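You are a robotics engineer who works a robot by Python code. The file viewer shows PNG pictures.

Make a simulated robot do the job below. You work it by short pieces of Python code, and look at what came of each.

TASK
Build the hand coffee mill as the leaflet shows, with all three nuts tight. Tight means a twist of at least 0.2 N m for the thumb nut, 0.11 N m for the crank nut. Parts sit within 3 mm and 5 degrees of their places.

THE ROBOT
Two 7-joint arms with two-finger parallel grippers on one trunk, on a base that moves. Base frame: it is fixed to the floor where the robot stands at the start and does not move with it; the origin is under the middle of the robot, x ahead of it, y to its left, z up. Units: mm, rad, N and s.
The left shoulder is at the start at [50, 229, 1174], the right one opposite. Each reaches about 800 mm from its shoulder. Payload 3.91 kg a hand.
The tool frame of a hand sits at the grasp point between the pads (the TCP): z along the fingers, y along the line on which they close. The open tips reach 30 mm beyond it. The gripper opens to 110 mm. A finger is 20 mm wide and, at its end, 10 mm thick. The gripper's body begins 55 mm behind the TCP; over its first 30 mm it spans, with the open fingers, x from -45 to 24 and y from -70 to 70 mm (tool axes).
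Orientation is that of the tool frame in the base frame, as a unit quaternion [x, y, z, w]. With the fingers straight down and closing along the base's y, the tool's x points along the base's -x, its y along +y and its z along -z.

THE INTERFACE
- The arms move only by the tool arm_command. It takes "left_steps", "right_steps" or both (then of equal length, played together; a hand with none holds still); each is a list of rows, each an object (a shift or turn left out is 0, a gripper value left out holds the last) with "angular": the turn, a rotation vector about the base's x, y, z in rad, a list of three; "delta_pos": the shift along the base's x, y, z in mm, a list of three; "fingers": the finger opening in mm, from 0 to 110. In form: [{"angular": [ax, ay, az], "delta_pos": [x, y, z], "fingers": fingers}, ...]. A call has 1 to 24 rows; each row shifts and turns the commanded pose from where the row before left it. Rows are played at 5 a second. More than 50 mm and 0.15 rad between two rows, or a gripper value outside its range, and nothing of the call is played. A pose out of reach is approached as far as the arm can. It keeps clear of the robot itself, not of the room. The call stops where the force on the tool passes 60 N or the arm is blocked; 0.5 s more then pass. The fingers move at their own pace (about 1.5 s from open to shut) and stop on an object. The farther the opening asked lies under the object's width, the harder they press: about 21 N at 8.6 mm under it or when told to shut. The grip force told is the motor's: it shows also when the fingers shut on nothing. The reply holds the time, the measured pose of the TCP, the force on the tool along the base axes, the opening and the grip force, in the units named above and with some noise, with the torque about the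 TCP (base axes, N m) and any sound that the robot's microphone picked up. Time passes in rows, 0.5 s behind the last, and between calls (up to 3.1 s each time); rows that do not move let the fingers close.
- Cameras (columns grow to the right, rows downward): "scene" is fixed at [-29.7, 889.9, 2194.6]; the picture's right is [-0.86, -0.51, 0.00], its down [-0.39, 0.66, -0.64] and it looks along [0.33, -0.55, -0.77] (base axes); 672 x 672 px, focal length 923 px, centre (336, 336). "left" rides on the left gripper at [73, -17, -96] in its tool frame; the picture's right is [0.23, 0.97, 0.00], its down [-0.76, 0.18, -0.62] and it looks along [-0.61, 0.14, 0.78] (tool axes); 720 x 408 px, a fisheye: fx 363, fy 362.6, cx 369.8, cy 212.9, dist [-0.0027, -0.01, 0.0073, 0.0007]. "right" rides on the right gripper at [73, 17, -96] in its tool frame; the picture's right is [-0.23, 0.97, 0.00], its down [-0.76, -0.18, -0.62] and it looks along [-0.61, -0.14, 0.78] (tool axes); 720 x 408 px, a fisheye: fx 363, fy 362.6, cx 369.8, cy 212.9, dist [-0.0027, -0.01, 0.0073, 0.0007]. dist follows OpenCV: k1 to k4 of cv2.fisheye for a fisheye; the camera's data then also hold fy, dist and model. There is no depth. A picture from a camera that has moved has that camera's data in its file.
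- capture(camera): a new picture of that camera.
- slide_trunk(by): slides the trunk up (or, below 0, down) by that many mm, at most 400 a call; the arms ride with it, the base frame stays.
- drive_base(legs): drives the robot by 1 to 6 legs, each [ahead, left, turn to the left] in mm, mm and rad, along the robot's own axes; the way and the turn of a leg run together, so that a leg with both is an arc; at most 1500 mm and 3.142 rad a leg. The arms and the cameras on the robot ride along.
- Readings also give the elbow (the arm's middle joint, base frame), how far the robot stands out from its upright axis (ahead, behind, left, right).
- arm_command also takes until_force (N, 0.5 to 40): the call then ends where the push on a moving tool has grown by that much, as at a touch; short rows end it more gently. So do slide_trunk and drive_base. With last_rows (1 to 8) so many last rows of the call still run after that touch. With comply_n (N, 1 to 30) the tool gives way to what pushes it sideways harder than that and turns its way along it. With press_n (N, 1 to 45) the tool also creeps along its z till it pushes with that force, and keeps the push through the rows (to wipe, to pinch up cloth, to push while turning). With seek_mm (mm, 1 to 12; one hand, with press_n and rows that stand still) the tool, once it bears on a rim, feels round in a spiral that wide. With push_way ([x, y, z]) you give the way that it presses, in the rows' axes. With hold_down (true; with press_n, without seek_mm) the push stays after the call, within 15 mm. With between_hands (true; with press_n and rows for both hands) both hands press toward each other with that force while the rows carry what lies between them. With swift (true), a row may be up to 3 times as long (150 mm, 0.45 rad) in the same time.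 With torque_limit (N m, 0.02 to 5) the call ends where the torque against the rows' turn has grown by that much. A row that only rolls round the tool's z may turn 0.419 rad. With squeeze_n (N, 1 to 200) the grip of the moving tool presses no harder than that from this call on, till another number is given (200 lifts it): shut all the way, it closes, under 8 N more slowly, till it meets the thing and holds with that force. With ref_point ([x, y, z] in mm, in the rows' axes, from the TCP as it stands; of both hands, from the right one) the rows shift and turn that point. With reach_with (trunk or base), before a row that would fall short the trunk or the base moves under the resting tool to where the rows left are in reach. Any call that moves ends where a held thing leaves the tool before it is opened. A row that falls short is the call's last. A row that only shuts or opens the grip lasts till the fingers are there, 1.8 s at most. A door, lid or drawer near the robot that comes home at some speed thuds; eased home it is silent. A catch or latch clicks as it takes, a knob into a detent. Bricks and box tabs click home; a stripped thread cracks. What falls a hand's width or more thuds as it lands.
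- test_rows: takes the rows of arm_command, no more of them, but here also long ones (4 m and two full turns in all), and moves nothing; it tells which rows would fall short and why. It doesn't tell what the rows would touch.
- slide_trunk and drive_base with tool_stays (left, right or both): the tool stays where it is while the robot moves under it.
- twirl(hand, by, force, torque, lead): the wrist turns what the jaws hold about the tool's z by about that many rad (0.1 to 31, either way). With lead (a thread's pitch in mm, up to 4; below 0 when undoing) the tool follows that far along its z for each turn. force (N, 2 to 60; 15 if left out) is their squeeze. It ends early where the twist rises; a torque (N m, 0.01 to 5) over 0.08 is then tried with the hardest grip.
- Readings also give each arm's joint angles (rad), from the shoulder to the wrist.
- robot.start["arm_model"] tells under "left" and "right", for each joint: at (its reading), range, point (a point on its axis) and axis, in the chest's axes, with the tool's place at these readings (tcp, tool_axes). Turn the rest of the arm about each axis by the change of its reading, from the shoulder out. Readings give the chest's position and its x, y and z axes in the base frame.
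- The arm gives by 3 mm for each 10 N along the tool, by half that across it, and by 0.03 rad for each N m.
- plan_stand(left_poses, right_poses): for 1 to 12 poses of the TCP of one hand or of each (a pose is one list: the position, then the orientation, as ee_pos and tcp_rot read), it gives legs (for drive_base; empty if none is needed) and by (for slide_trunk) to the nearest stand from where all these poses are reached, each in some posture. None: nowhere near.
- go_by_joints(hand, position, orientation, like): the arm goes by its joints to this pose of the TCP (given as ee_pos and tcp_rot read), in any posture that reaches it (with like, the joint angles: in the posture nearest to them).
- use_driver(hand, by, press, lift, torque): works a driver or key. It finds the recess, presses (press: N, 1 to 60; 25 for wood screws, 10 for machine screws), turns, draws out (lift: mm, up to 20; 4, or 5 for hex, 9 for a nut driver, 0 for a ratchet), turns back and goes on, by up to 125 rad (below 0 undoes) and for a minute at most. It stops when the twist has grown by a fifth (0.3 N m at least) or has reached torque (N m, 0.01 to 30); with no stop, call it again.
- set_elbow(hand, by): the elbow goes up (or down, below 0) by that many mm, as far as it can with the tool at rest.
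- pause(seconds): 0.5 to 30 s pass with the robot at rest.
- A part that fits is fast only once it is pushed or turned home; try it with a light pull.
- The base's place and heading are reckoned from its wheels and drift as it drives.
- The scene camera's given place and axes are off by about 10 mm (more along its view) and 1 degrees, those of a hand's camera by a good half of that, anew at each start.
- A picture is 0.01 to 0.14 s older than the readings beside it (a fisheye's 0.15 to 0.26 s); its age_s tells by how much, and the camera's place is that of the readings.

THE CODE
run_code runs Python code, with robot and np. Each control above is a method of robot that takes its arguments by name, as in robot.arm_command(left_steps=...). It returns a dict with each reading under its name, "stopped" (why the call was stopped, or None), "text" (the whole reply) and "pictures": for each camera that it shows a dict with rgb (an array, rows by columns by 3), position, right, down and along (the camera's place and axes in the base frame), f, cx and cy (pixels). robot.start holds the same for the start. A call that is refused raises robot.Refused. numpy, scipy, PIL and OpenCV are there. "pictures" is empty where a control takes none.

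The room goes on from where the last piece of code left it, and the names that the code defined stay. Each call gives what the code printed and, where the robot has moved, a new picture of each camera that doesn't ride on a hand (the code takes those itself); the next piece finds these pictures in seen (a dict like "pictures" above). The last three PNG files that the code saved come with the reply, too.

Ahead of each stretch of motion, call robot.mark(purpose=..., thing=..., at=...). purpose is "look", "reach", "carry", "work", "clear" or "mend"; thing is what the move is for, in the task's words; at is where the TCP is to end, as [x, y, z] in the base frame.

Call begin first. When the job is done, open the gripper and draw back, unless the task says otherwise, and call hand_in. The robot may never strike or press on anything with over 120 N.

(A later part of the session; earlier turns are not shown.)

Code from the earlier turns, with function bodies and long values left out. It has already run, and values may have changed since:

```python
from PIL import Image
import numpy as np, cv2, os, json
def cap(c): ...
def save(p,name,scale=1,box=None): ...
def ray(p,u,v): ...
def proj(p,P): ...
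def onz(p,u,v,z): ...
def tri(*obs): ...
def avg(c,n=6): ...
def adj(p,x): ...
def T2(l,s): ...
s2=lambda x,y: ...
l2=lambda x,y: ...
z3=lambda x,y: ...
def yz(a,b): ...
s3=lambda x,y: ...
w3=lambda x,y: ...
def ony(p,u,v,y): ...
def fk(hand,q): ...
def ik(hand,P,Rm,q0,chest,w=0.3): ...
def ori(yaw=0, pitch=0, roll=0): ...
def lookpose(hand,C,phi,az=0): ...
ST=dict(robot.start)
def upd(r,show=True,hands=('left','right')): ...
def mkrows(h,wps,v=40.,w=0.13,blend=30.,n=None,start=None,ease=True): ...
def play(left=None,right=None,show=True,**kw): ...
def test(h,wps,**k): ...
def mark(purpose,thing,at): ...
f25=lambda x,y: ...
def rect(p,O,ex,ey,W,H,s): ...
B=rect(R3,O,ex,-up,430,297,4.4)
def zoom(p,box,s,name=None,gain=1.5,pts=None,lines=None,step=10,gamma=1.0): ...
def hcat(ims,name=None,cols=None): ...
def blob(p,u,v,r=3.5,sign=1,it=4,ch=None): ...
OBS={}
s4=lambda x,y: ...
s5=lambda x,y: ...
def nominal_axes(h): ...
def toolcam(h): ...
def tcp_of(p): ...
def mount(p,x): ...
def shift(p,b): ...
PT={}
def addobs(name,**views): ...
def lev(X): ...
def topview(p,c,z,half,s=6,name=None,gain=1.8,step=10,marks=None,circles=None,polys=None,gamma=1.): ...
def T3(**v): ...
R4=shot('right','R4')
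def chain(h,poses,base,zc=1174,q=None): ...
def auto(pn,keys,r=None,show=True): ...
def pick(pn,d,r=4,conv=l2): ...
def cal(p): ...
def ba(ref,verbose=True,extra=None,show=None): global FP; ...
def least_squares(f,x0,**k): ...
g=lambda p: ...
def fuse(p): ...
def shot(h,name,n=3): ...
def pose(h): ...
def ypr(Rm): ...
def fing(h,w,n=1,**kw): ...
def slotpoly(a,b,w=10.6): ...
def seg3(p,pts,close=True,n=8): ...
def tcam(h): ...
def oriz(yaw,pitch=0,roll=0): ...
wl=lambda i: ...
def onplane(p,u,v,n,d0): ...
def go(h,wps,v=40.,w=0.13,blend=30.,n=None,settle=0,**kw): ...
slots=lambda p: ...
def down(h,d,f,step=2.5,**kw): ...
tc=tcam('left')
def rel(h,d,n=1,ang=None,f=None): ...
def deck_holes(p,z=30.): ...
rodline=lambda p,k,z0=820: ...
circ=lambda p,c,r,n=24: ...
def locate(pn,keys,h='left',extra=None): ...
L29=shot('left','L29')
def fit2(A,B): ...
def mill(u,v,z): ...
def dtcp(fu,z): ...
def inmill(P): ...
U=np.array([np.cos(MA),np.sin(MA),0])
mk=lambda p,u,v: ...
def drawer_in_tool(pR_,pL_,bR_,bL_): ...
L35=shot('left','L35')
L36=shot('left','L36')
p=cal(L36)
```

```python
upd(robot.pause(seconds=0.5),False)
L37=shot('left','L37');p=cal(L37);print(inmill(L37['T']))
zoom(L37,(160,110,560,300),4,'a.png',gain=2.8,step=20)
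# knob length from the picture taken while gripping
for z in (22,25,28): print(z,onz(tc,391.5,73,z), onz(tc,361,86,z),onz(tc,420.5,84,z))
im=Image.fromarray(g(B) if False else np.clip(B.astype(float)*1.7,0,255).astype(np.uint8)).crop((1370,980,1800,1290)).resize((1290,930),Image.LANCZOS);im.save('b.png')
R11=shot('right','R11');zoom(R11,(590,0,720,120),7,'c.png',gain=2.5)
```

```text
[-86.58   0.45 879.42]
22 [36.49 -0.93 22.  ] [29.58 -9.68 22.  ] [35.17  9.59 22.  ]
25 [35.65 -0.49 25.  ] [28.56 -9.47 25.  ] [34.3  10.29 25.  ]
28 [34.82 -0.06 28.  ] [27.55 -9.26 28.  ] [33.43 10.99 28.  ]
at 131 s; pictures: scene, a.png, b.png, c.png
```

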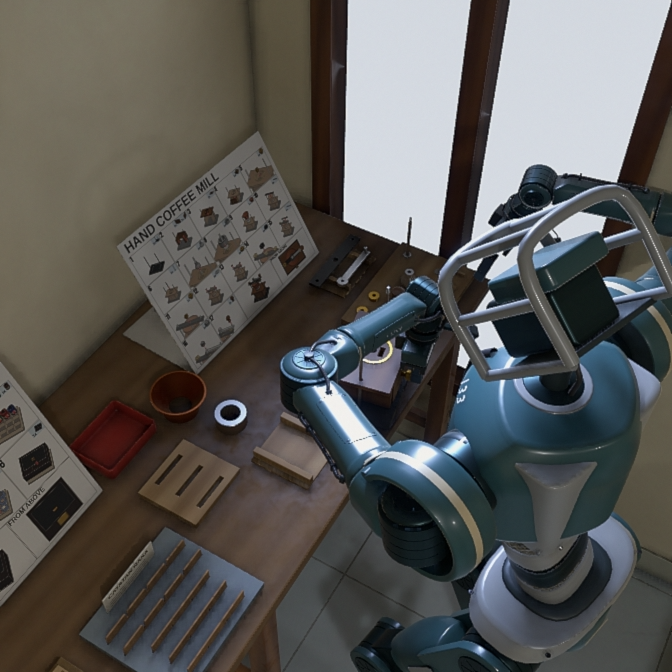

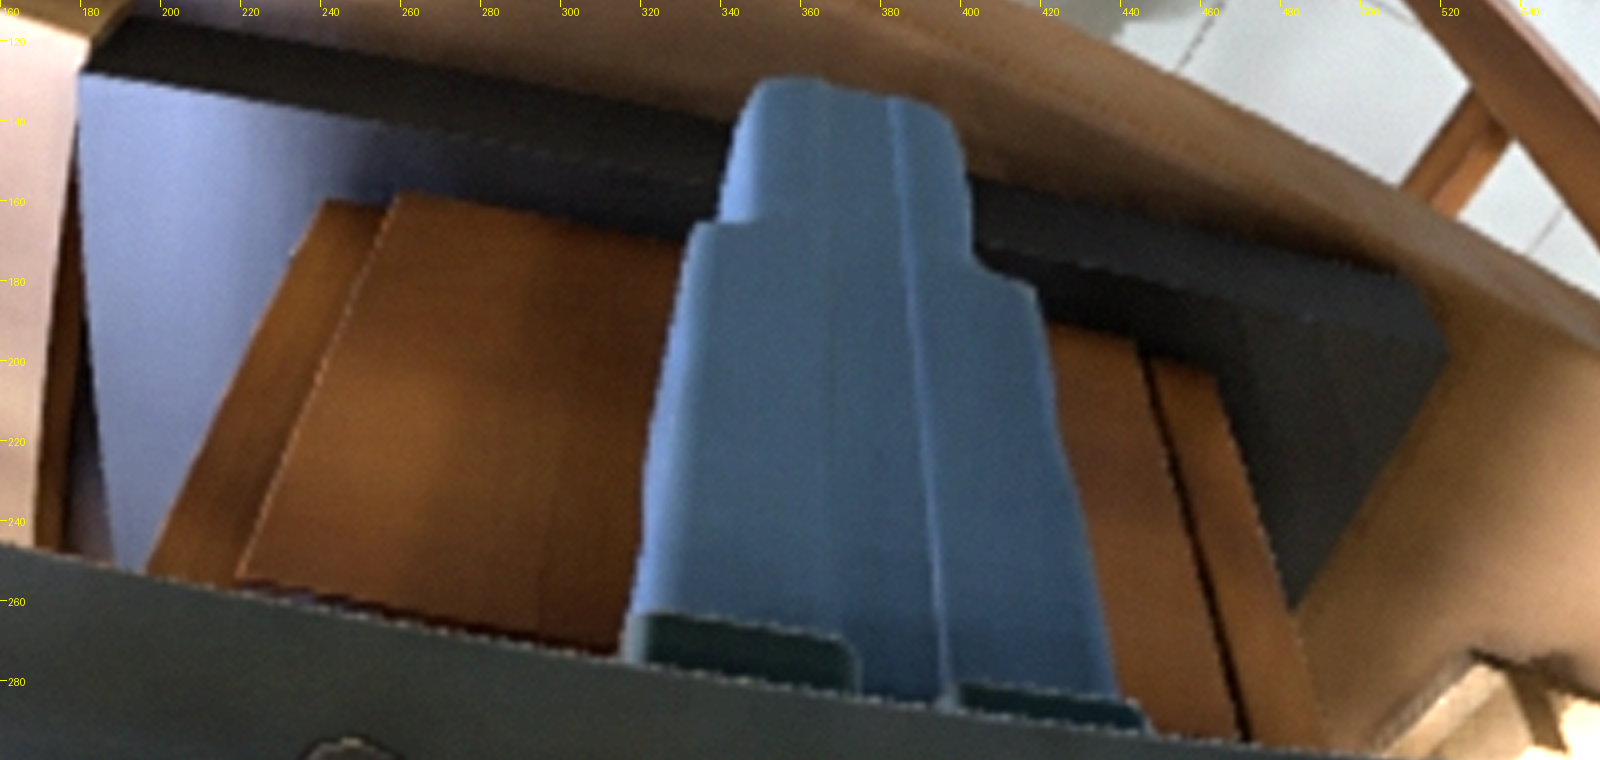

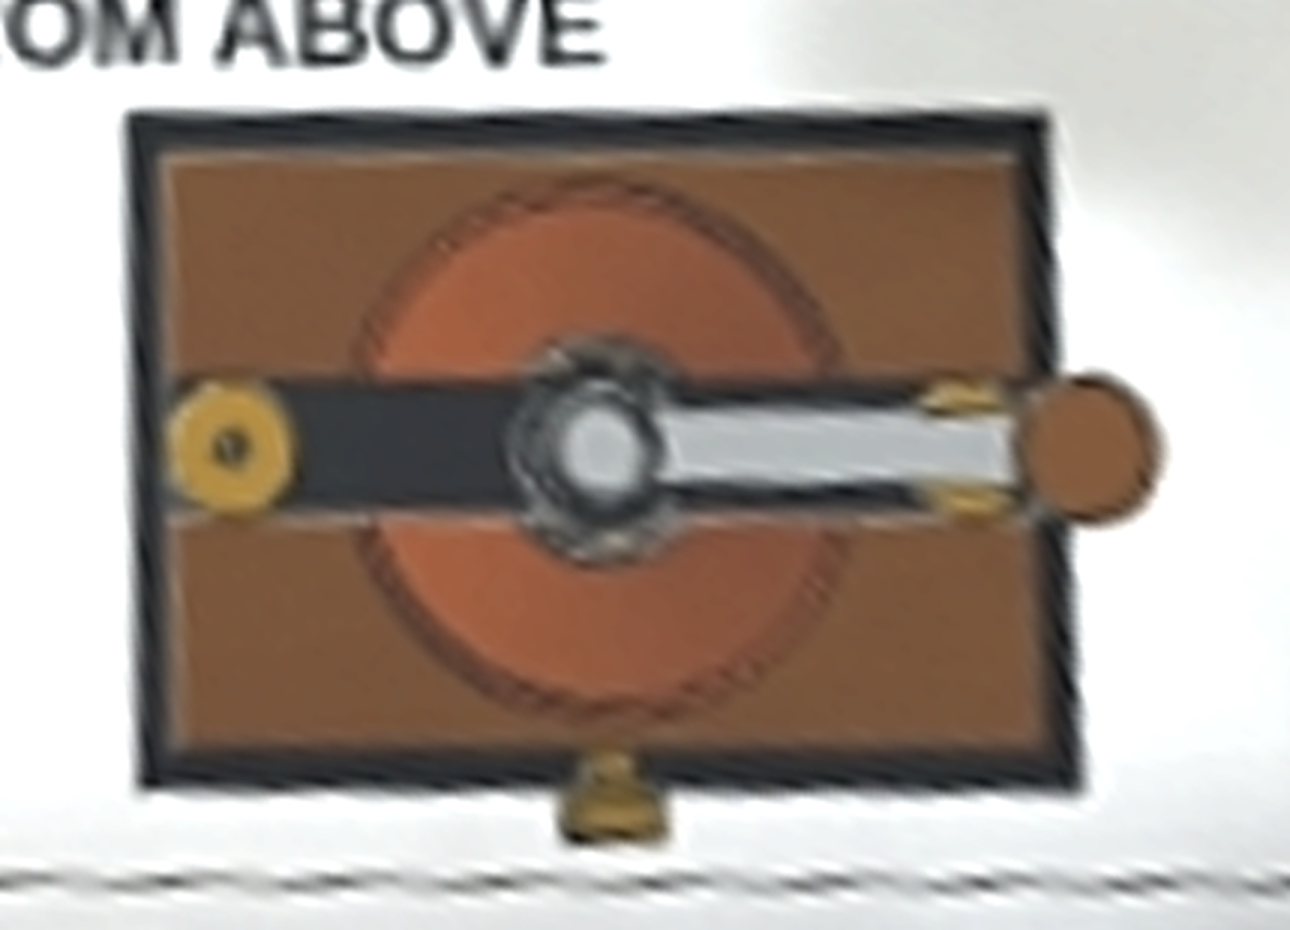

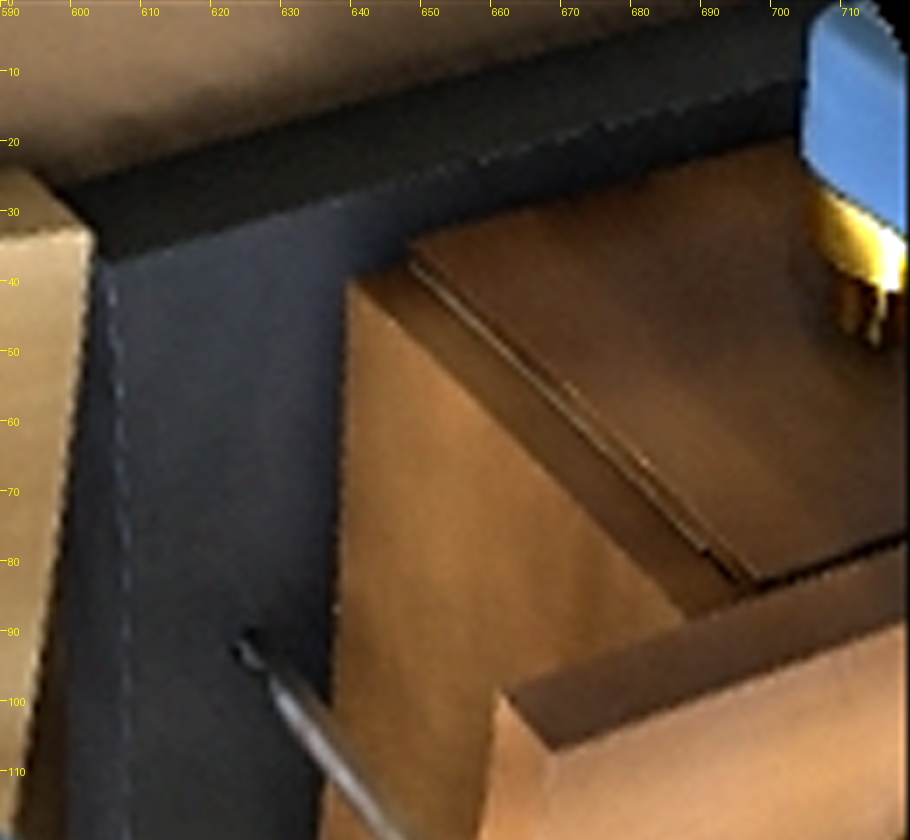

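```python
for nm,uv in (('plateR',(179.7,127.7)),('plateL',(522.3,198.5)),('wallR',(241.3,159.5)),('wallL',(463.5,204.5)),('panelR',(260,157.5)),('panelL',(444.3,195))): print(nm,inmill(onz(p,*uv,821.3)))
```

```text
plateR [-67.36 -92.22 821.3 ]
plateL [-64.03  95.2  821.3 ]
wallR [-54.32 -57.95 821.3 ]
wallL [-51.93  62.46 821.3 ]
panelR [-57.38 -48.16 821.3 ]
panelL [-55.53  49.54 821.3 ]
at 131 s; pictures: none, as the robot has not moved
```

```python
zoom(R4,(85,-2,425,225),5.5,'a.png',gain=2.0,step=20)
zoom(R11,(300,55,600,275),6,'b.png',gain=2.3,step=20)
zoom(L29,(0,5,150,270),5,'c.png',gain=2.0,step=20)
```

```text
at 131 s; pictures: a.png, b.png, c.png
```

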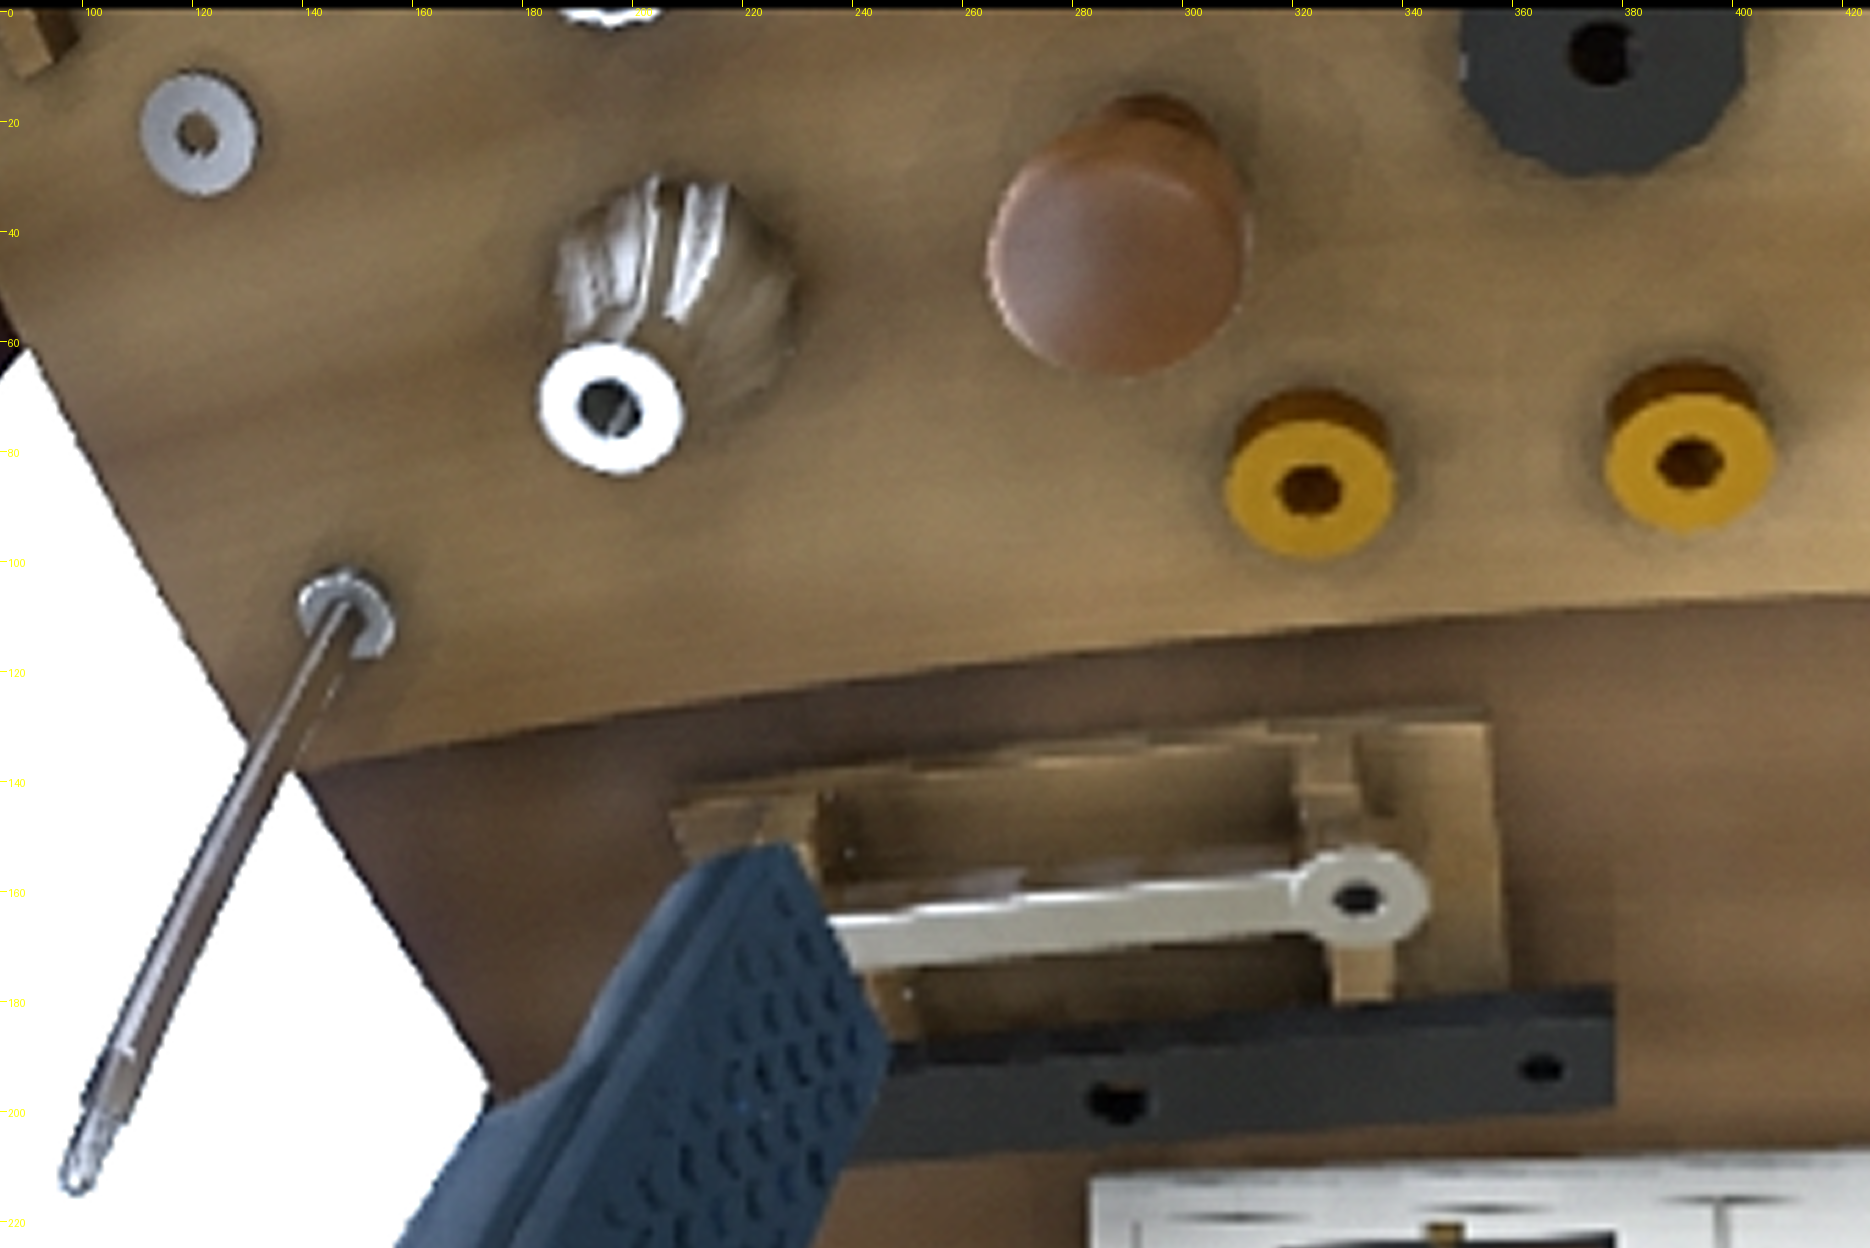

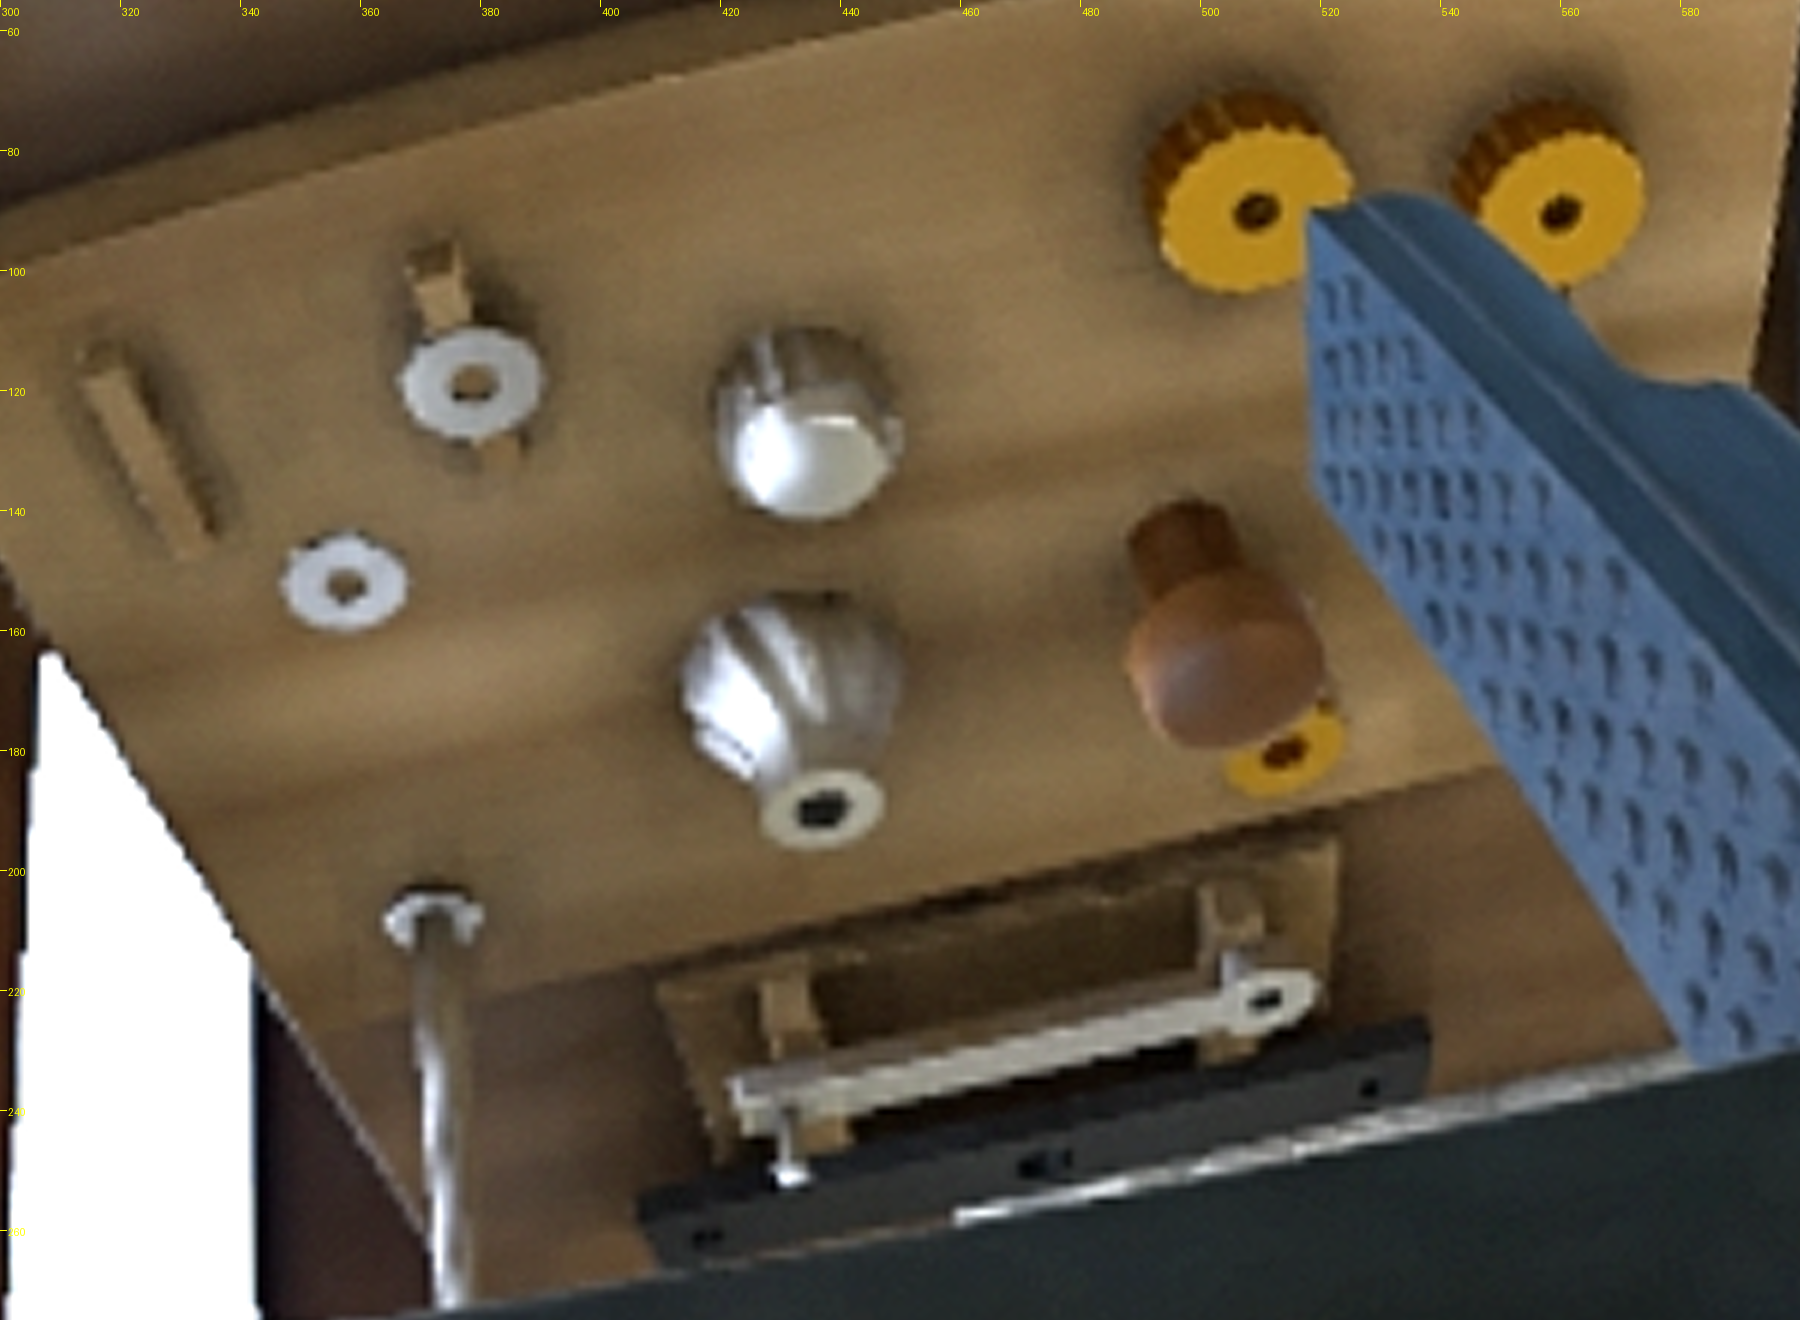

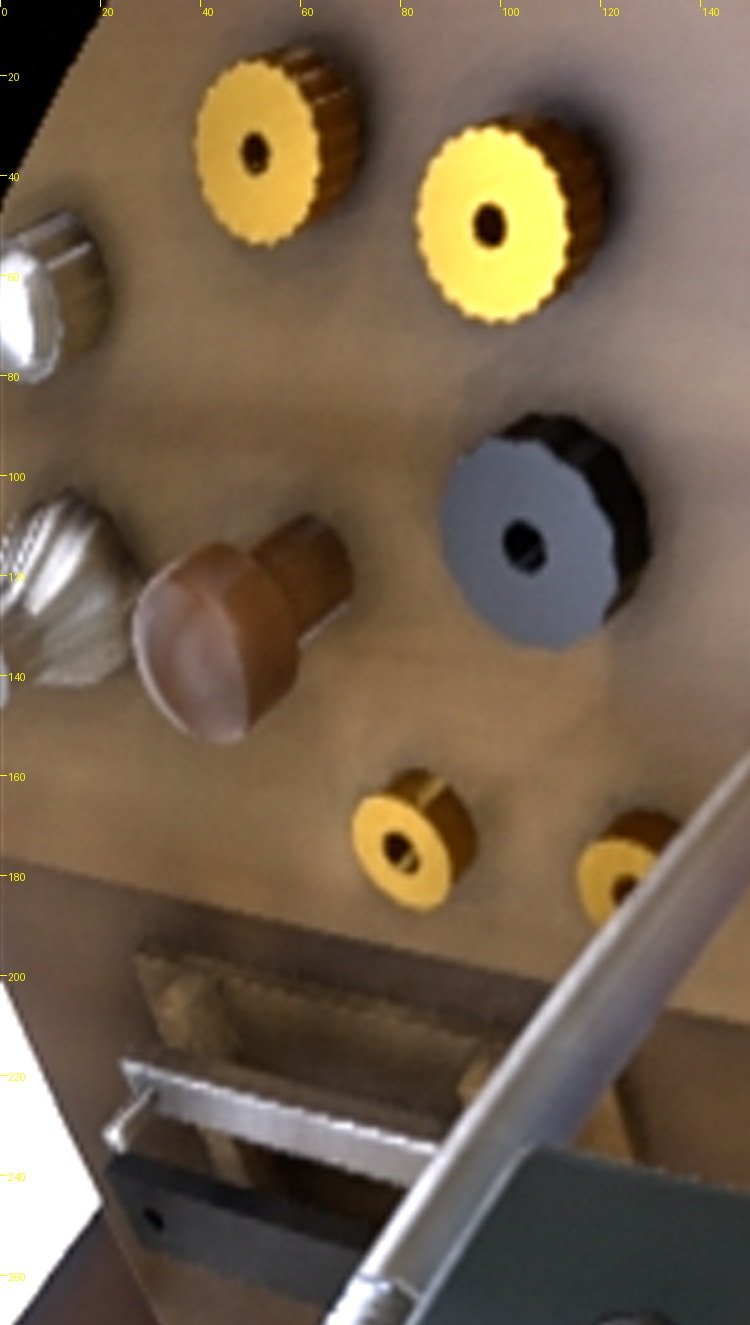

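```python
OBS['R11']={};locate('R11',['nut1','w1','w2','cone','hub'],h='right')
OBS['L29']={};locate('L29',['nut1','nut2','black','bush2'])
Sx=shot('scene','Sx',6)
print('collar',T3(R4=(148,109.5),R11=(372.3,208.3),L21=l2(82,219),S0=s5(708,221)))
print('shaft top',T3(R4=(98.8,212),S0=s5(722,73)))
print('knob top',T3(R4=(288,47),R11=(504.7,167),L29=(37.5,136)))
print('cap top',T3(R11=(435,131.5),L21=l2(150,68),R1=l2(408,269)))
print('pin top',T3(R11=(432,250.7),L29=(22.8,232),S1=s4(662,111)))
print('pin foot',T3(R11=(430.5,238),L29=(31,223.5)))
print('tray',T3(R4=l2(871,211),S1=s4(566,395)),T3(R11=(602.8,32.8),L37=(182.5,120.5)))
for k in ('bush1','bush2','cone','black','nut1','nut2','w1','w2','hub','brL','brC','brR'): print(k,PT[k])
def dia(pn,a,b,z): p=cal(pn);return round(float(np.linalg.norm(onz(p,*a,z)-onz(p,*b,z))),1)
print('bush',dia('R4',(307.7,86),(338.5,86),825),'hole',dia('R4',(317.5,87),(329,87),825),'cone neck',dia('R4',(183,71),(209.3,73),846),'hole',dia('R4',(190,71.5),(202,72.5),846),'cone max',dia('R4',(185.5,48),(229.5,52),820))
print('knob',dia('R4',(264.3,44),(312.7,44),848),'washer',dia('R4',(110.5,22),(132,22),816),dia('R4',(117.3,22),(124.5,22),816),'black',dia('R4',(350.3,8),(402.3,8),825),dia('R4',(370,7.5),(382.5,7.5),825))
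print('nut',dia('R11',(492.7,94),(525.5,87),827.5),'cap',dia('R11',(419.3,125),(450.5,125),826),'collar',dia('R4',(139,107),(157,112),818),'hub',dia('R4',(320.5,161.5),(345,161),827),dia('R4',(327.5,161.3),(336,161.3),827),'arm',dia('R4',(270,162.5),(271.5,171.5),827))
print('bridge w',dia('R4',(300,186.5),(301.5,204.5),828),'hole',dia('R4',(282.7,198),(294.5,198),828),dia('R4',(361.5,192),(369.3,192),828))
p=cal('R4');print('bush bottom',[onz(p,323.5,68.7,z) for z in(813,815,817)],onz(p,323,74.3,825))
zoom(R4,(85,175,125,222),16,'a.png',gain=1.3)
```

```text
R11 read [ 354.9 -396.2  975. ] map [ 354.9 -395.6  975.3] [ -4.36 -15.18   0.06] rms 0.18
L29 read [466.1 -82.  929.9] map [466.2 -81.9 929.9] [ 0.35 -0.13 -0.  ] rms 0.17
collar (array([ 570.9, -448.9,  818.1]), [0.1, 0.4, 0.5, 0.8])
shaft top (array([ 570. , -447.8,  924.2]), [0.1, 0.1])
knob top (array([ 522.5, -315.2,  845.9]), [1.2, 1.6, 1.3])
cap top (array([ 477. , -368.6,  827.7]), [0.5, 0.5, 0.4])
pin top (array([ 647.9, -400.6,  840.5]), [0.3, 0.3, 0.2])
pin foot (array([ 648.2, -399.8,  824.5]), [1.7, 1.7])
tray (array([ 598.2, -213.3,  817.1]), [0.5, 0.5]) (array([ 420.6, -214.1,  814.8]), [0.1, 0.1])
bush1 [ 569.9  -249.07  824.98]
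bush2 [ 570.11 -299.03  824.98]
cone [ 530.7  -378.7   845.73]
black [ 510.29 -259.37  825.9 ]
nut1 [ 462.53 -259.06  827.55]
nut2 [ 452.44 -304.32  827.55]
w1 [ 452.76 -409.19  825.94]
w2 [ 489.75 -438.67  817.22]
hub [ 646.44 -300.59  826.46]
brL [ 692.34 -273.68  826.51]
brC [ 692.99 -348.99  826.57]
brR [ 693.38 -423.22  826.47]
bush 22.2 hole 8.3 cone neck 18.7 hole 8.5 cone max 33.3
knob 29.2 washer 18.9 6.3 black 32.6 7.8
nut 27.6 cap 26.0 collar 17.2 hub 21.2 7.3 arm 11.6
bridge w 27.5 hole 11.6 7.4
bush bottom [array([ 561.47, -298.15,  813.  ]), array([ 560.28, -297.94,  815.  ]), array([ 559.09, -297.73,  817.  ])] [ 558.98 -297.77  825.  ]
at 131 s; pictures: a.png
```

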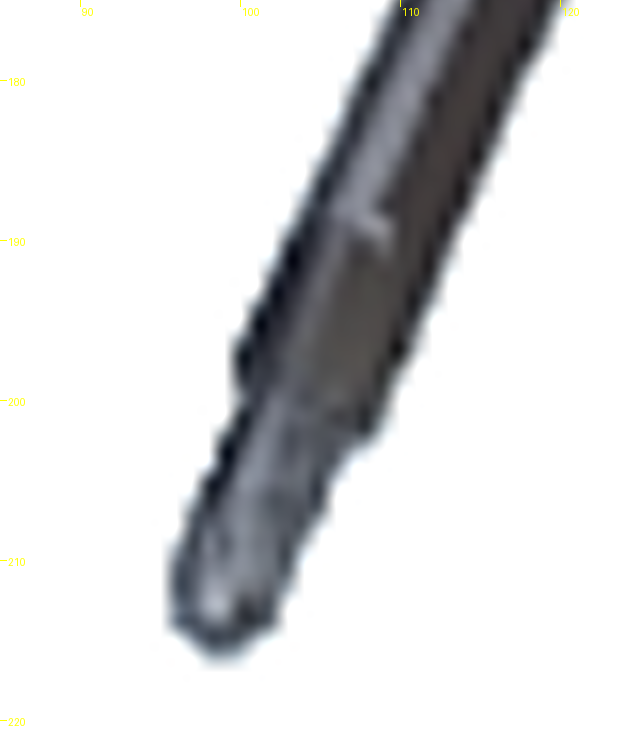

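```python
B_=(172,112,-.18)
chain('right',[('bush',[570,-249,847],ori(0)),('deck',[468,-108,935],ori(10)),('shaft',[571,-449,900],ori(70)),('hi',[468,-108,1080],ori(10)),('cone',[531,-379,863],ori(0)),('bridge',[693,-349,847],ori(90)),('bridge2',[693,-349,847],ori(90,0,0)),('put',[468,-108,1050],ori(100)),('w2',[490,-439,846],ori(70)),('nut',[484,-182,1020],ori(10))],B_)
print()
chain('left',[('ring',[649,106,840],ori(0)),('mill',[468,-108,1080],ori(10)),('put',[468,-108,940],ori(10)),('hopper',[750,128,860],ori(0)),('hopper',[750,128,860],ori(30)),('crankhold',[480,-170,1020],ori(90,45))],B_)
```

```text
bush err 0.0 [ 0.83  0.89 -1.    1.7   1.13 -1.59  0.5 ] elbow [ 298. -377. 1040.] wrist local [ 456. -284. -137.]
  deck err 0.0 [ 0.9   0.78 -1.02  2.28  1.23 -1.89  0.95] elbow [ 328. -359. 1038.] wrist local [ 331. -163.  -49.]
  shaft err 0.0 [ 1.    1.07 -0.98  1.26  1.3  -1.57 -1.29] elbow [ 273. -408. 1096.] wrist local [ 493. -480.  -84.]
  hi err 0.0 [ 1.49  0.8  -1.11  2.23  1.78 -1.92  1.1 ] elbow [ 367. -370. 1164.] wrist local [ 331. -163.   96.]
  cone err 0.0 [ 1.11  1.22 -1.36  1.61  1.4  -1.35  0.22] elbow [ 242. -422. 1122.] wrist local [ 441. -419. -121.]
  bridge err 0.0 [ 1.27  0.62 -1.42  0.8   1.41 -1.38 -1.57] elbow [ 399. -329. 1098.] wrist local [ 595. -360. -137.]
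  bridge2 err 0.0 [ 1.27  0.62 -1.42  0.8   1.41 -1.38 -1.57] elbow [ 399. -329. 1098.] wrist local [ 595. -360. -137.]
  put err 0.0 [ 1.6   0.86 -1.35  2.26  1.74 -1.75 -0.51] elbow [ 353. -380. 1184.] wrist local [ 331. -163.   66.]
  w2 err 0.0 [ 1.23  1.34 -1.6   1.55  1.5  -1.21 -1.18] elbow [ 210. -430. 1144.] wrist local [ 412. -485. -138.]
  nut err 0.0 [ 1.62  1.09 -1.5   2.2   1.66 -1.65  0.77] elbow [ 292. -412. 1184.] wrist local [ 360. -233.   36.]

  ring err 0.0 [ 1.4   0.41 -1.79  1.53 -1.72  1.28 -1.8 ] elbow [ 564.  380. 1119.] wrist local [ 470.   79. -144.]
  mill err 0.0 [ 1.81 -0.24 -1.49  1.4  -1.34  1.64 -1.13] elbow [ 529.  186. 1246.] wrist local [ 331. -163.   96.]
  put err 0.0 [ 1.59 -0.25 -1.73  1.44 -1.53  1.42 -1.1 ] elbow [ 536.  181. 1176.] wrist local [ 331. -163.  -44.]
  hopper err 0.0 [ 1.45  0.32 -1.8   1.1  -1.55  1.29 -2.18] elbow [ 569.  353. 1134.] wrist local [ 566.  119. -124.]
  hopper err 0.0 [ 1.45  0.32 -1.8   1.1  -1.55  1.28 -1.65] elbow [ 569.  353. 1134.] wrist local [ 566.  119. -124.]
  crankhold err 121.1 [ 1.64 -0.37 -1.57  1.16 -1.41  1.95  0.17] elbow [ 515.  149. 1193.] wrist local [ 364. -201.   21.]
at 131 s; pictures: none, as the robot has not moved
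```

```python
mark('clear','drawer',[465,95,1000])
go('left',[(mill(-112,0,885),None,10),([350,-50,945],ori(5),50),([365,70,990],ori(-4),76),([465,95,1005],ori(-4),76)],v=38,blend=20)
L38=shot('left','L38')
mark('reach','brass bush',[570,-249,847])
upd(robot.drive_base(legs=[[100,17,0.072]]))
upd(robot.pause(seconds=0.8),False)
CUR=3
L39=shot('left','L39');R12=shot('right','R12');S11=shot('scene','S11',5)
save(L39,'l.png',2);save(R12,'r.png',2)
```

```text
t 133.4 stopped: None
  left [ 466.5   93.4 1007.1] ypr [-3.6  0.4  0.3] F [-0.3, -0.6, 0.5] M [0.03, 0.03, 0.01] w 75.9 g 0.0
     elbow [483.2, 394.5, 1189.0] q [ 1.6   0.54 -1.55  1.97 -1.53  1.6  -1.52]
  * left joints allow a turn about the tool's z of : [1.396, -4.538]
  base [70.6, 117.3, -0.252] chest [72.9, 118.0, 1179.8] out [435.0, 295.0, 427.0, 598.0]
t 134.9 stopped: None
  left [ 571.2  115.6 1006. ] ypr [ 0.1 -0.   0.3] F [0.3, -0.1, -0.1] M [0.01, 0.01, 0.02] w 75.9 g 0.0
     elbow [565.1, 417.7, 1187.2] q [ 1.6   0.54 -1.55  1.97 -1.53  1.6  -1.51]
  right [ 493.6 -379.5  974.7] ypr [ -0.5 -15.1  -0.1] F [-0.3, 0.5, 0.1] M [0.0, -0.02, 0.03] w 110.0 g 0.1
     elbow [147.5, -429.8, 1172.1] q [ 0.64  1.55 -0.69  1.98  1.47 -1.27  0.25]
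  base [174.7, 115.0, -0.191] chest [176.0, 112.4, 1179.6] out [435.0, 295.0, 427.0, 598.0]
at 136 s; pictures: scene, l.png, r.png
```

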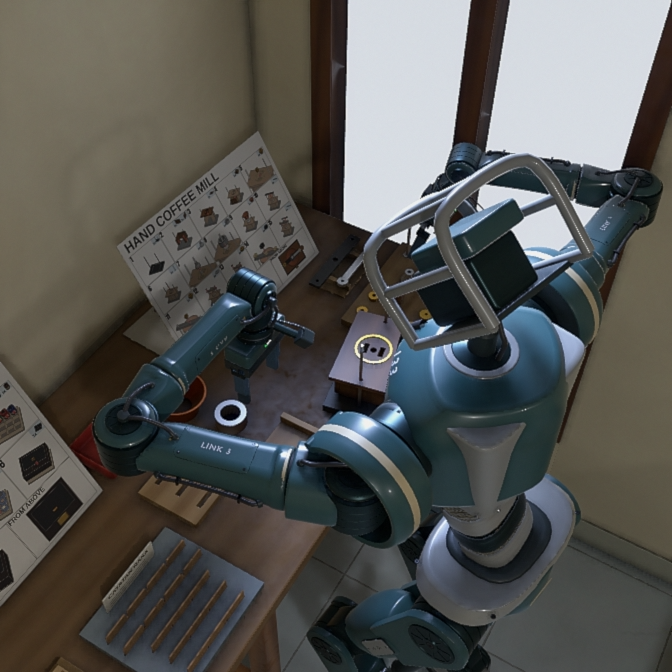

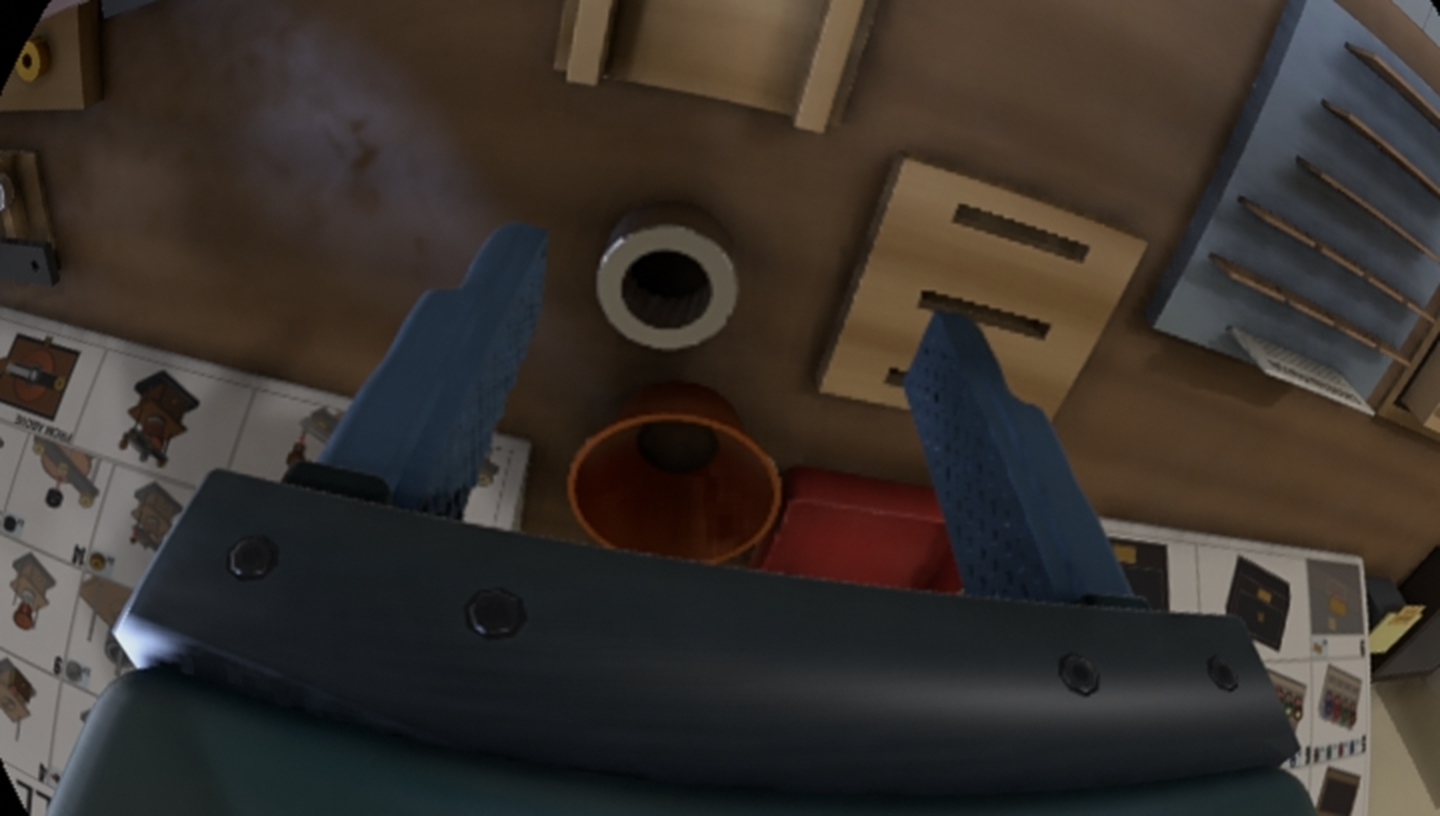

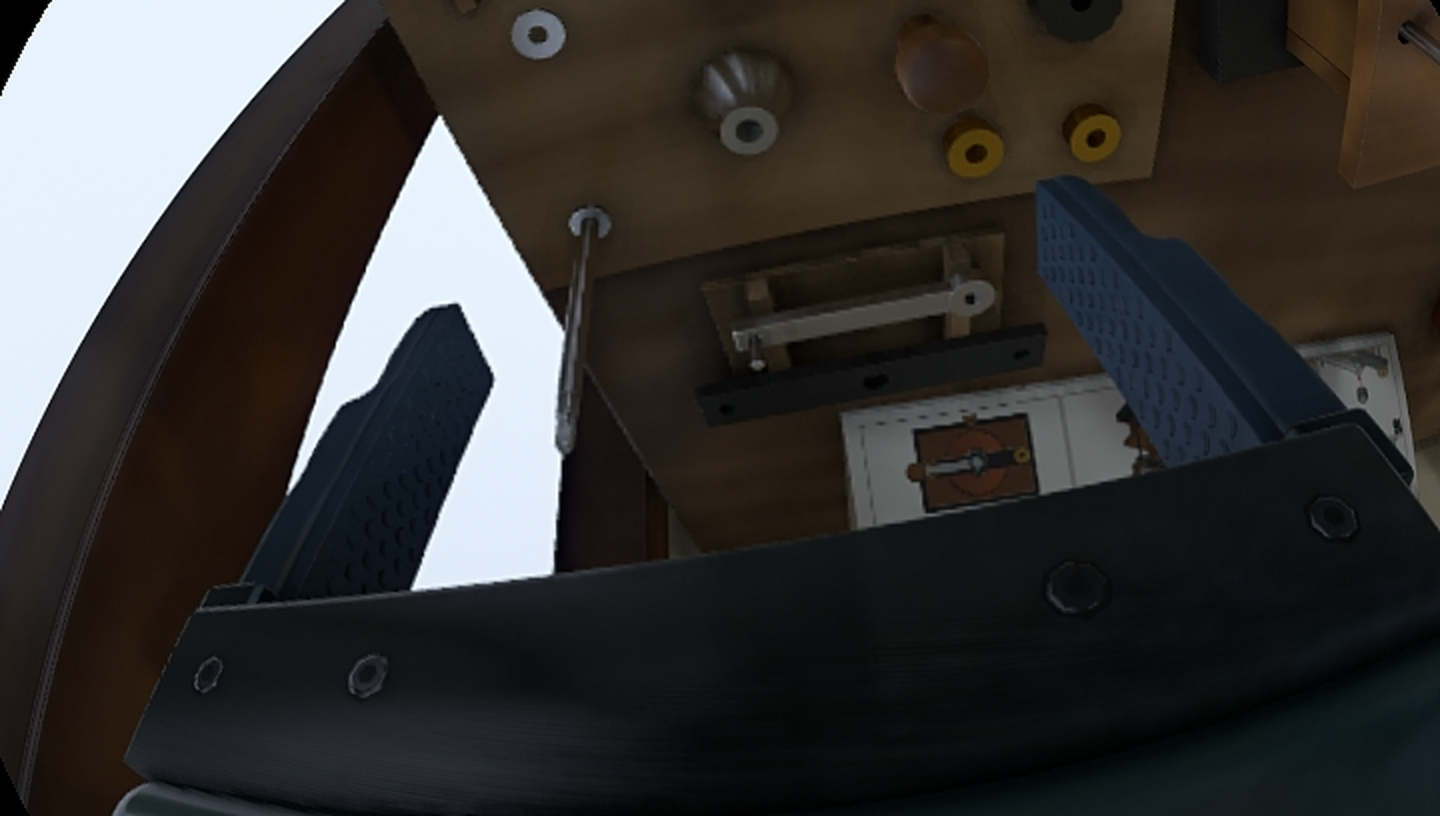

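```python
ims=pick('R12',dict(w2=(538,34,6),cone=(748,130,9),bush2=(975,152,8),bush1=(1095,137,8),hub=(970,299,5),brL=(1020,354,5),brC=(876,381,8),brR=(726,409,5)))
ims+=pick('L39',dict(bush1=(27,62,5),brL=(34,266,4)))
addobs('c_rackNR',L39=l2(904,157))
addobs('collar',R4=(148,109.5),R11=(372.3,208.3),L21=l2(82,219),R12=l2(590,224))
for k in('R7','R8','R9','R10','L19','L20','L25','L26'): OBS.pop(k,None)
hcat(ims,'a.png',10)
ba(3,extra=lev,show=('bush','cone','nut','black','w','hub','br','collar'))
zoom(R11,(230,0,370,290),4,'b.png',gain=3)
```

```text
L0 rms 0.27 noise [-0.02 -0.08 -0.02] [-0.6  0.4 -0.6] {}
R0 rms 0.25 noise [ 0.05  0.08 -0.03] [ 0.6 -0.3  0.1] {}
R1 rms 0.30 noise [ 0.    0.06 -0.05] [ 0.1 -0.  -0.5] {'c_w3nl': [0.1, 1.4]}
L1 rms 0.36 noise [-0.04 -0.01 -0.03] [0.3 0.3 0.1] {}
S1 rms 0.22 noise [0. 0. 0.] [0. 0. 0.] {}
S0 rms 0.34 noise [0. 0. 0.] [0. 0. 0.] {}
R3 rms 0.16 noise [0.02 0.02 0.01] [ 0.2 -0.3 -0. ] {}
R2 rms 0.08 noise [-0.  0.  0.] [ 0.1 -0.   0. ] {}
R4 rms 0.19 noise [-0.04 -0.09  0.05] [-0.7  0.4  0. ] {}
L2 rms 0.37 noise [-0.03  0.13 -0.03] [ 0.9  0.4 -0. ] {'c_w2nl': [0.7, 1.1]}
R5 rms 0.14 noise [ 0.01 -0.13  0.03] [-1.  -0.2  0.1] {}
L3 rms 0.40 noise [0.01 0.06 0.07] [ 1.7  0.1 -0.4] {}
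R6 rms 0.18 noise [-0.03 -0.   -0.  ] [0.2 0.1 0.1] {}
L5 rms 0.27 noise [-0.01  0.02 -0.02] [ 0.  -0.1  0.1] {}
L7 rms 0.48 noise [ 0.01  0.   -0.01] [-0.8 -0.5 -0.4] {'c_dBL': [-0.1, 1.1]}
L6 rms 0.12 noise [ 0.03 -0.04 -0.02] [-0.6 -0.5 -0.2] {}
L14 rms 0.45 noise [-0.   -0.03  0.02] [ 0.1 -0.   0.4] {}
L18 rms 0.16 noise [0.05 0.03 0.04] [ 0.6 -0.4  0.7] {}
L21 rms 0.11 noise [0.02 0.02 0.01] [-0.  -0.1  0. ] {}
R11 rms 0.12 noise [-0.01  0.02  0.02] [ 0.3  0.  -0.1] {}
L29 rms 0.10 noise [ 0.01  0.01 -0.01] [-0.   0.   0.1] {}
R12 rms 0.22 noise [ 0.02  0.05 -0.01] [ 0.2  0.2 -0.2] {}
L39 rms 0.13 noise [ 0.   -0.04  0.01] [-0.2 -0.  -0.1] {}
fing left [[0.6, -0.1], [-0.5, -0.4], [-0.3, -0.2], [0.2, -0.8], [-0.6, 0.4], [-0.3, 0.4], [0.1, 1.0]]
fing right [[-0.2, -0.7], [0.7, 1.2], [0.2, 0.2], [-0.7, -0.5]]
left [-0.52  0.92  0.21] [-1.77  2.41  2.77] sd [0.09 0.06 0.05] [0.2  0.46 0.58]
right [-0.56  0.19  0.  ] [-1.39  6.37 12.83] sd [0.09 0.07 0.05] [0.23 0.46 0.59]
scene [ 1.71  0.65 -0.09] [-8.87  2.73 -8.25] sd [0.09 0.11 0.09] [3.55 2.91 2.3 ]
FP [ 9.66 29.65  0.82] {0: [0.7333, 0.9785, -0.001], 1: [1.6826, 1.2643, -0.0004], 1.5: [9.5612, 14.3031, 0.0251], 2: [1.5685, -0.2335, -0.0049]}
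black [ 511.1 -260.1  825.3] [0.6 0.6 0.9]
brC [ 693.5 -350.7  826.1] [0.7 0.6 0.8]
brL [ 693.3 -275.4  826. ] [0.7 0.6 0.8]
brR [ 693.6 -425.5  825.8] [0.8 0.7 0.8]
bush1 [ 570.6 -250.   824.8] [0.6 0.5 0.7]
bush2 [ 570.6 -300.   824.8] [0.6 0.5 0.7]
collar [ 571.  -450.3  817.8] [0.8 0.7 1. ]
cone [ 530.9 -379.8  845.2] [0.6 0.5 0.8]
hub [ 647.4 -302.3  825.7] [0.7 0.6 0.8]
nut1 [ 463.2 -259.6  827.2] [0.6 0.6 0.7]
nut2 [ 452.9 -304.8  827.2] [0.6 0.6 0.7]
w1 [ 452.7 -409.8  825.6] [0.8 0.6 1. ]
w2 [ 489.4 -439.3  817. ] [0.7 0.6 0.9]
at 136 s; pictures: a.png, b.png
```

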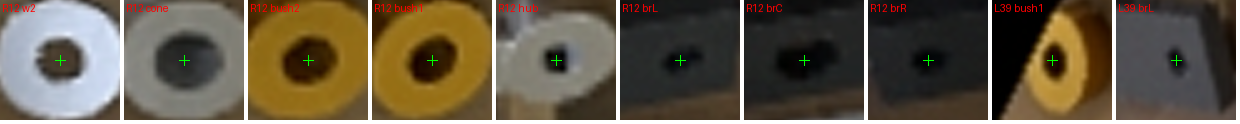

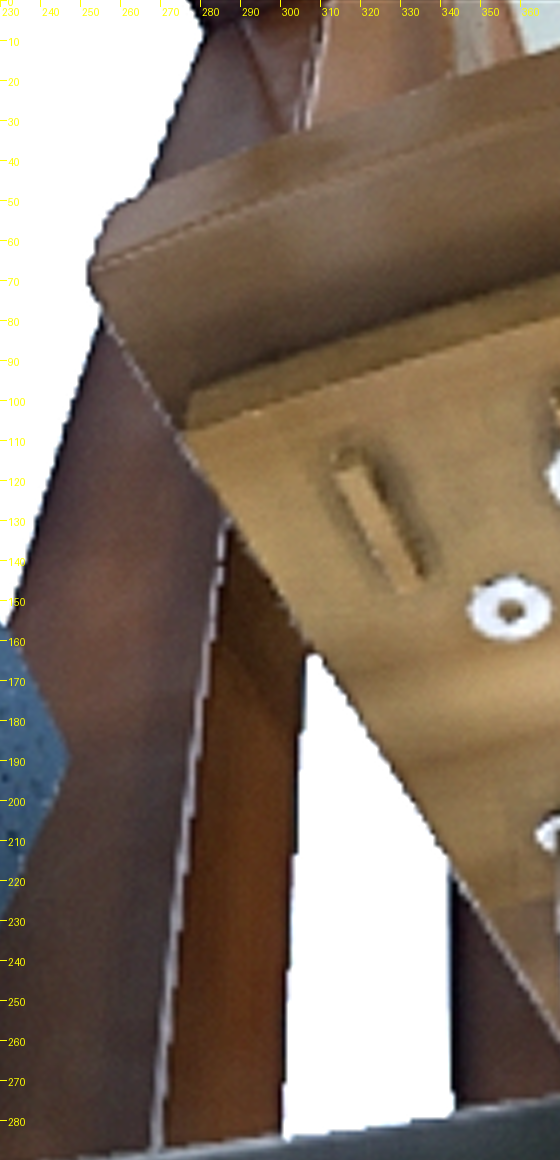

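```python
def plan2(a,b):
    (o1,d1),(o2,d2)=a,b;t=np.linalg.solve(np.array([d1[:2],-d2[:2]]).T,o2[:2]-o1[:2]);return (o1+t[0]*d1)[:2]
print('post near',plan2(ray(cal('R11'),277.5,200),ray(cal('R12'),*l2(190,292))),'far',plan2(ray(cal('R11'),303.5,220),ray(cal('R12'),*l2(350,330))))
mark('reach','brass bush',[570.6,-250,847])
go('right',[([565,-255,930],ori(0),38),([570.6,-250,892],ori(0),38)],v=30,settle=2)
R13=shot('right','R13');OBS['R13']={};T,Rm=locate('R13',['bush1','bush2','hub','brL'],h='right')
save(R13,'r.png',2)
```

```text
post near [ 469.69 -502.77] far [ 526.95 -507.77]
t 138.1 stopped: None
  right [ 567.9 -248.7  893.1] ypr [ 0.1 -0.   0.1] F [-0.1, 0.2, 0.2] M [-0.01, 0.01, -0.01] w 38.2 g 0.0
     elbow [298.7, -377.9, 1046.5] q [ 0.82  0.87 -0.87  1.77  1.14 -1.72  0.5 ]
  * left_mean force : [-0.06, -0.21, -0.14]
  * right_mean force : [-0.25, 0.02, -0.06]
  * right joints allow a turn about the tool's z of : [2.618, -3.491]
  base [175.2, 115.0, -0.191] chest [176.2, 112.4, 1179.6] out [501.0, 295.0, 427.0, 531.0]
R13 read [ 568.4 -249.4  893.1] map [ 571.7 -252.   887.3] [-1.11  0.14  0.03] rms 6.60
at 138 s; pictures: scene, r.png
```

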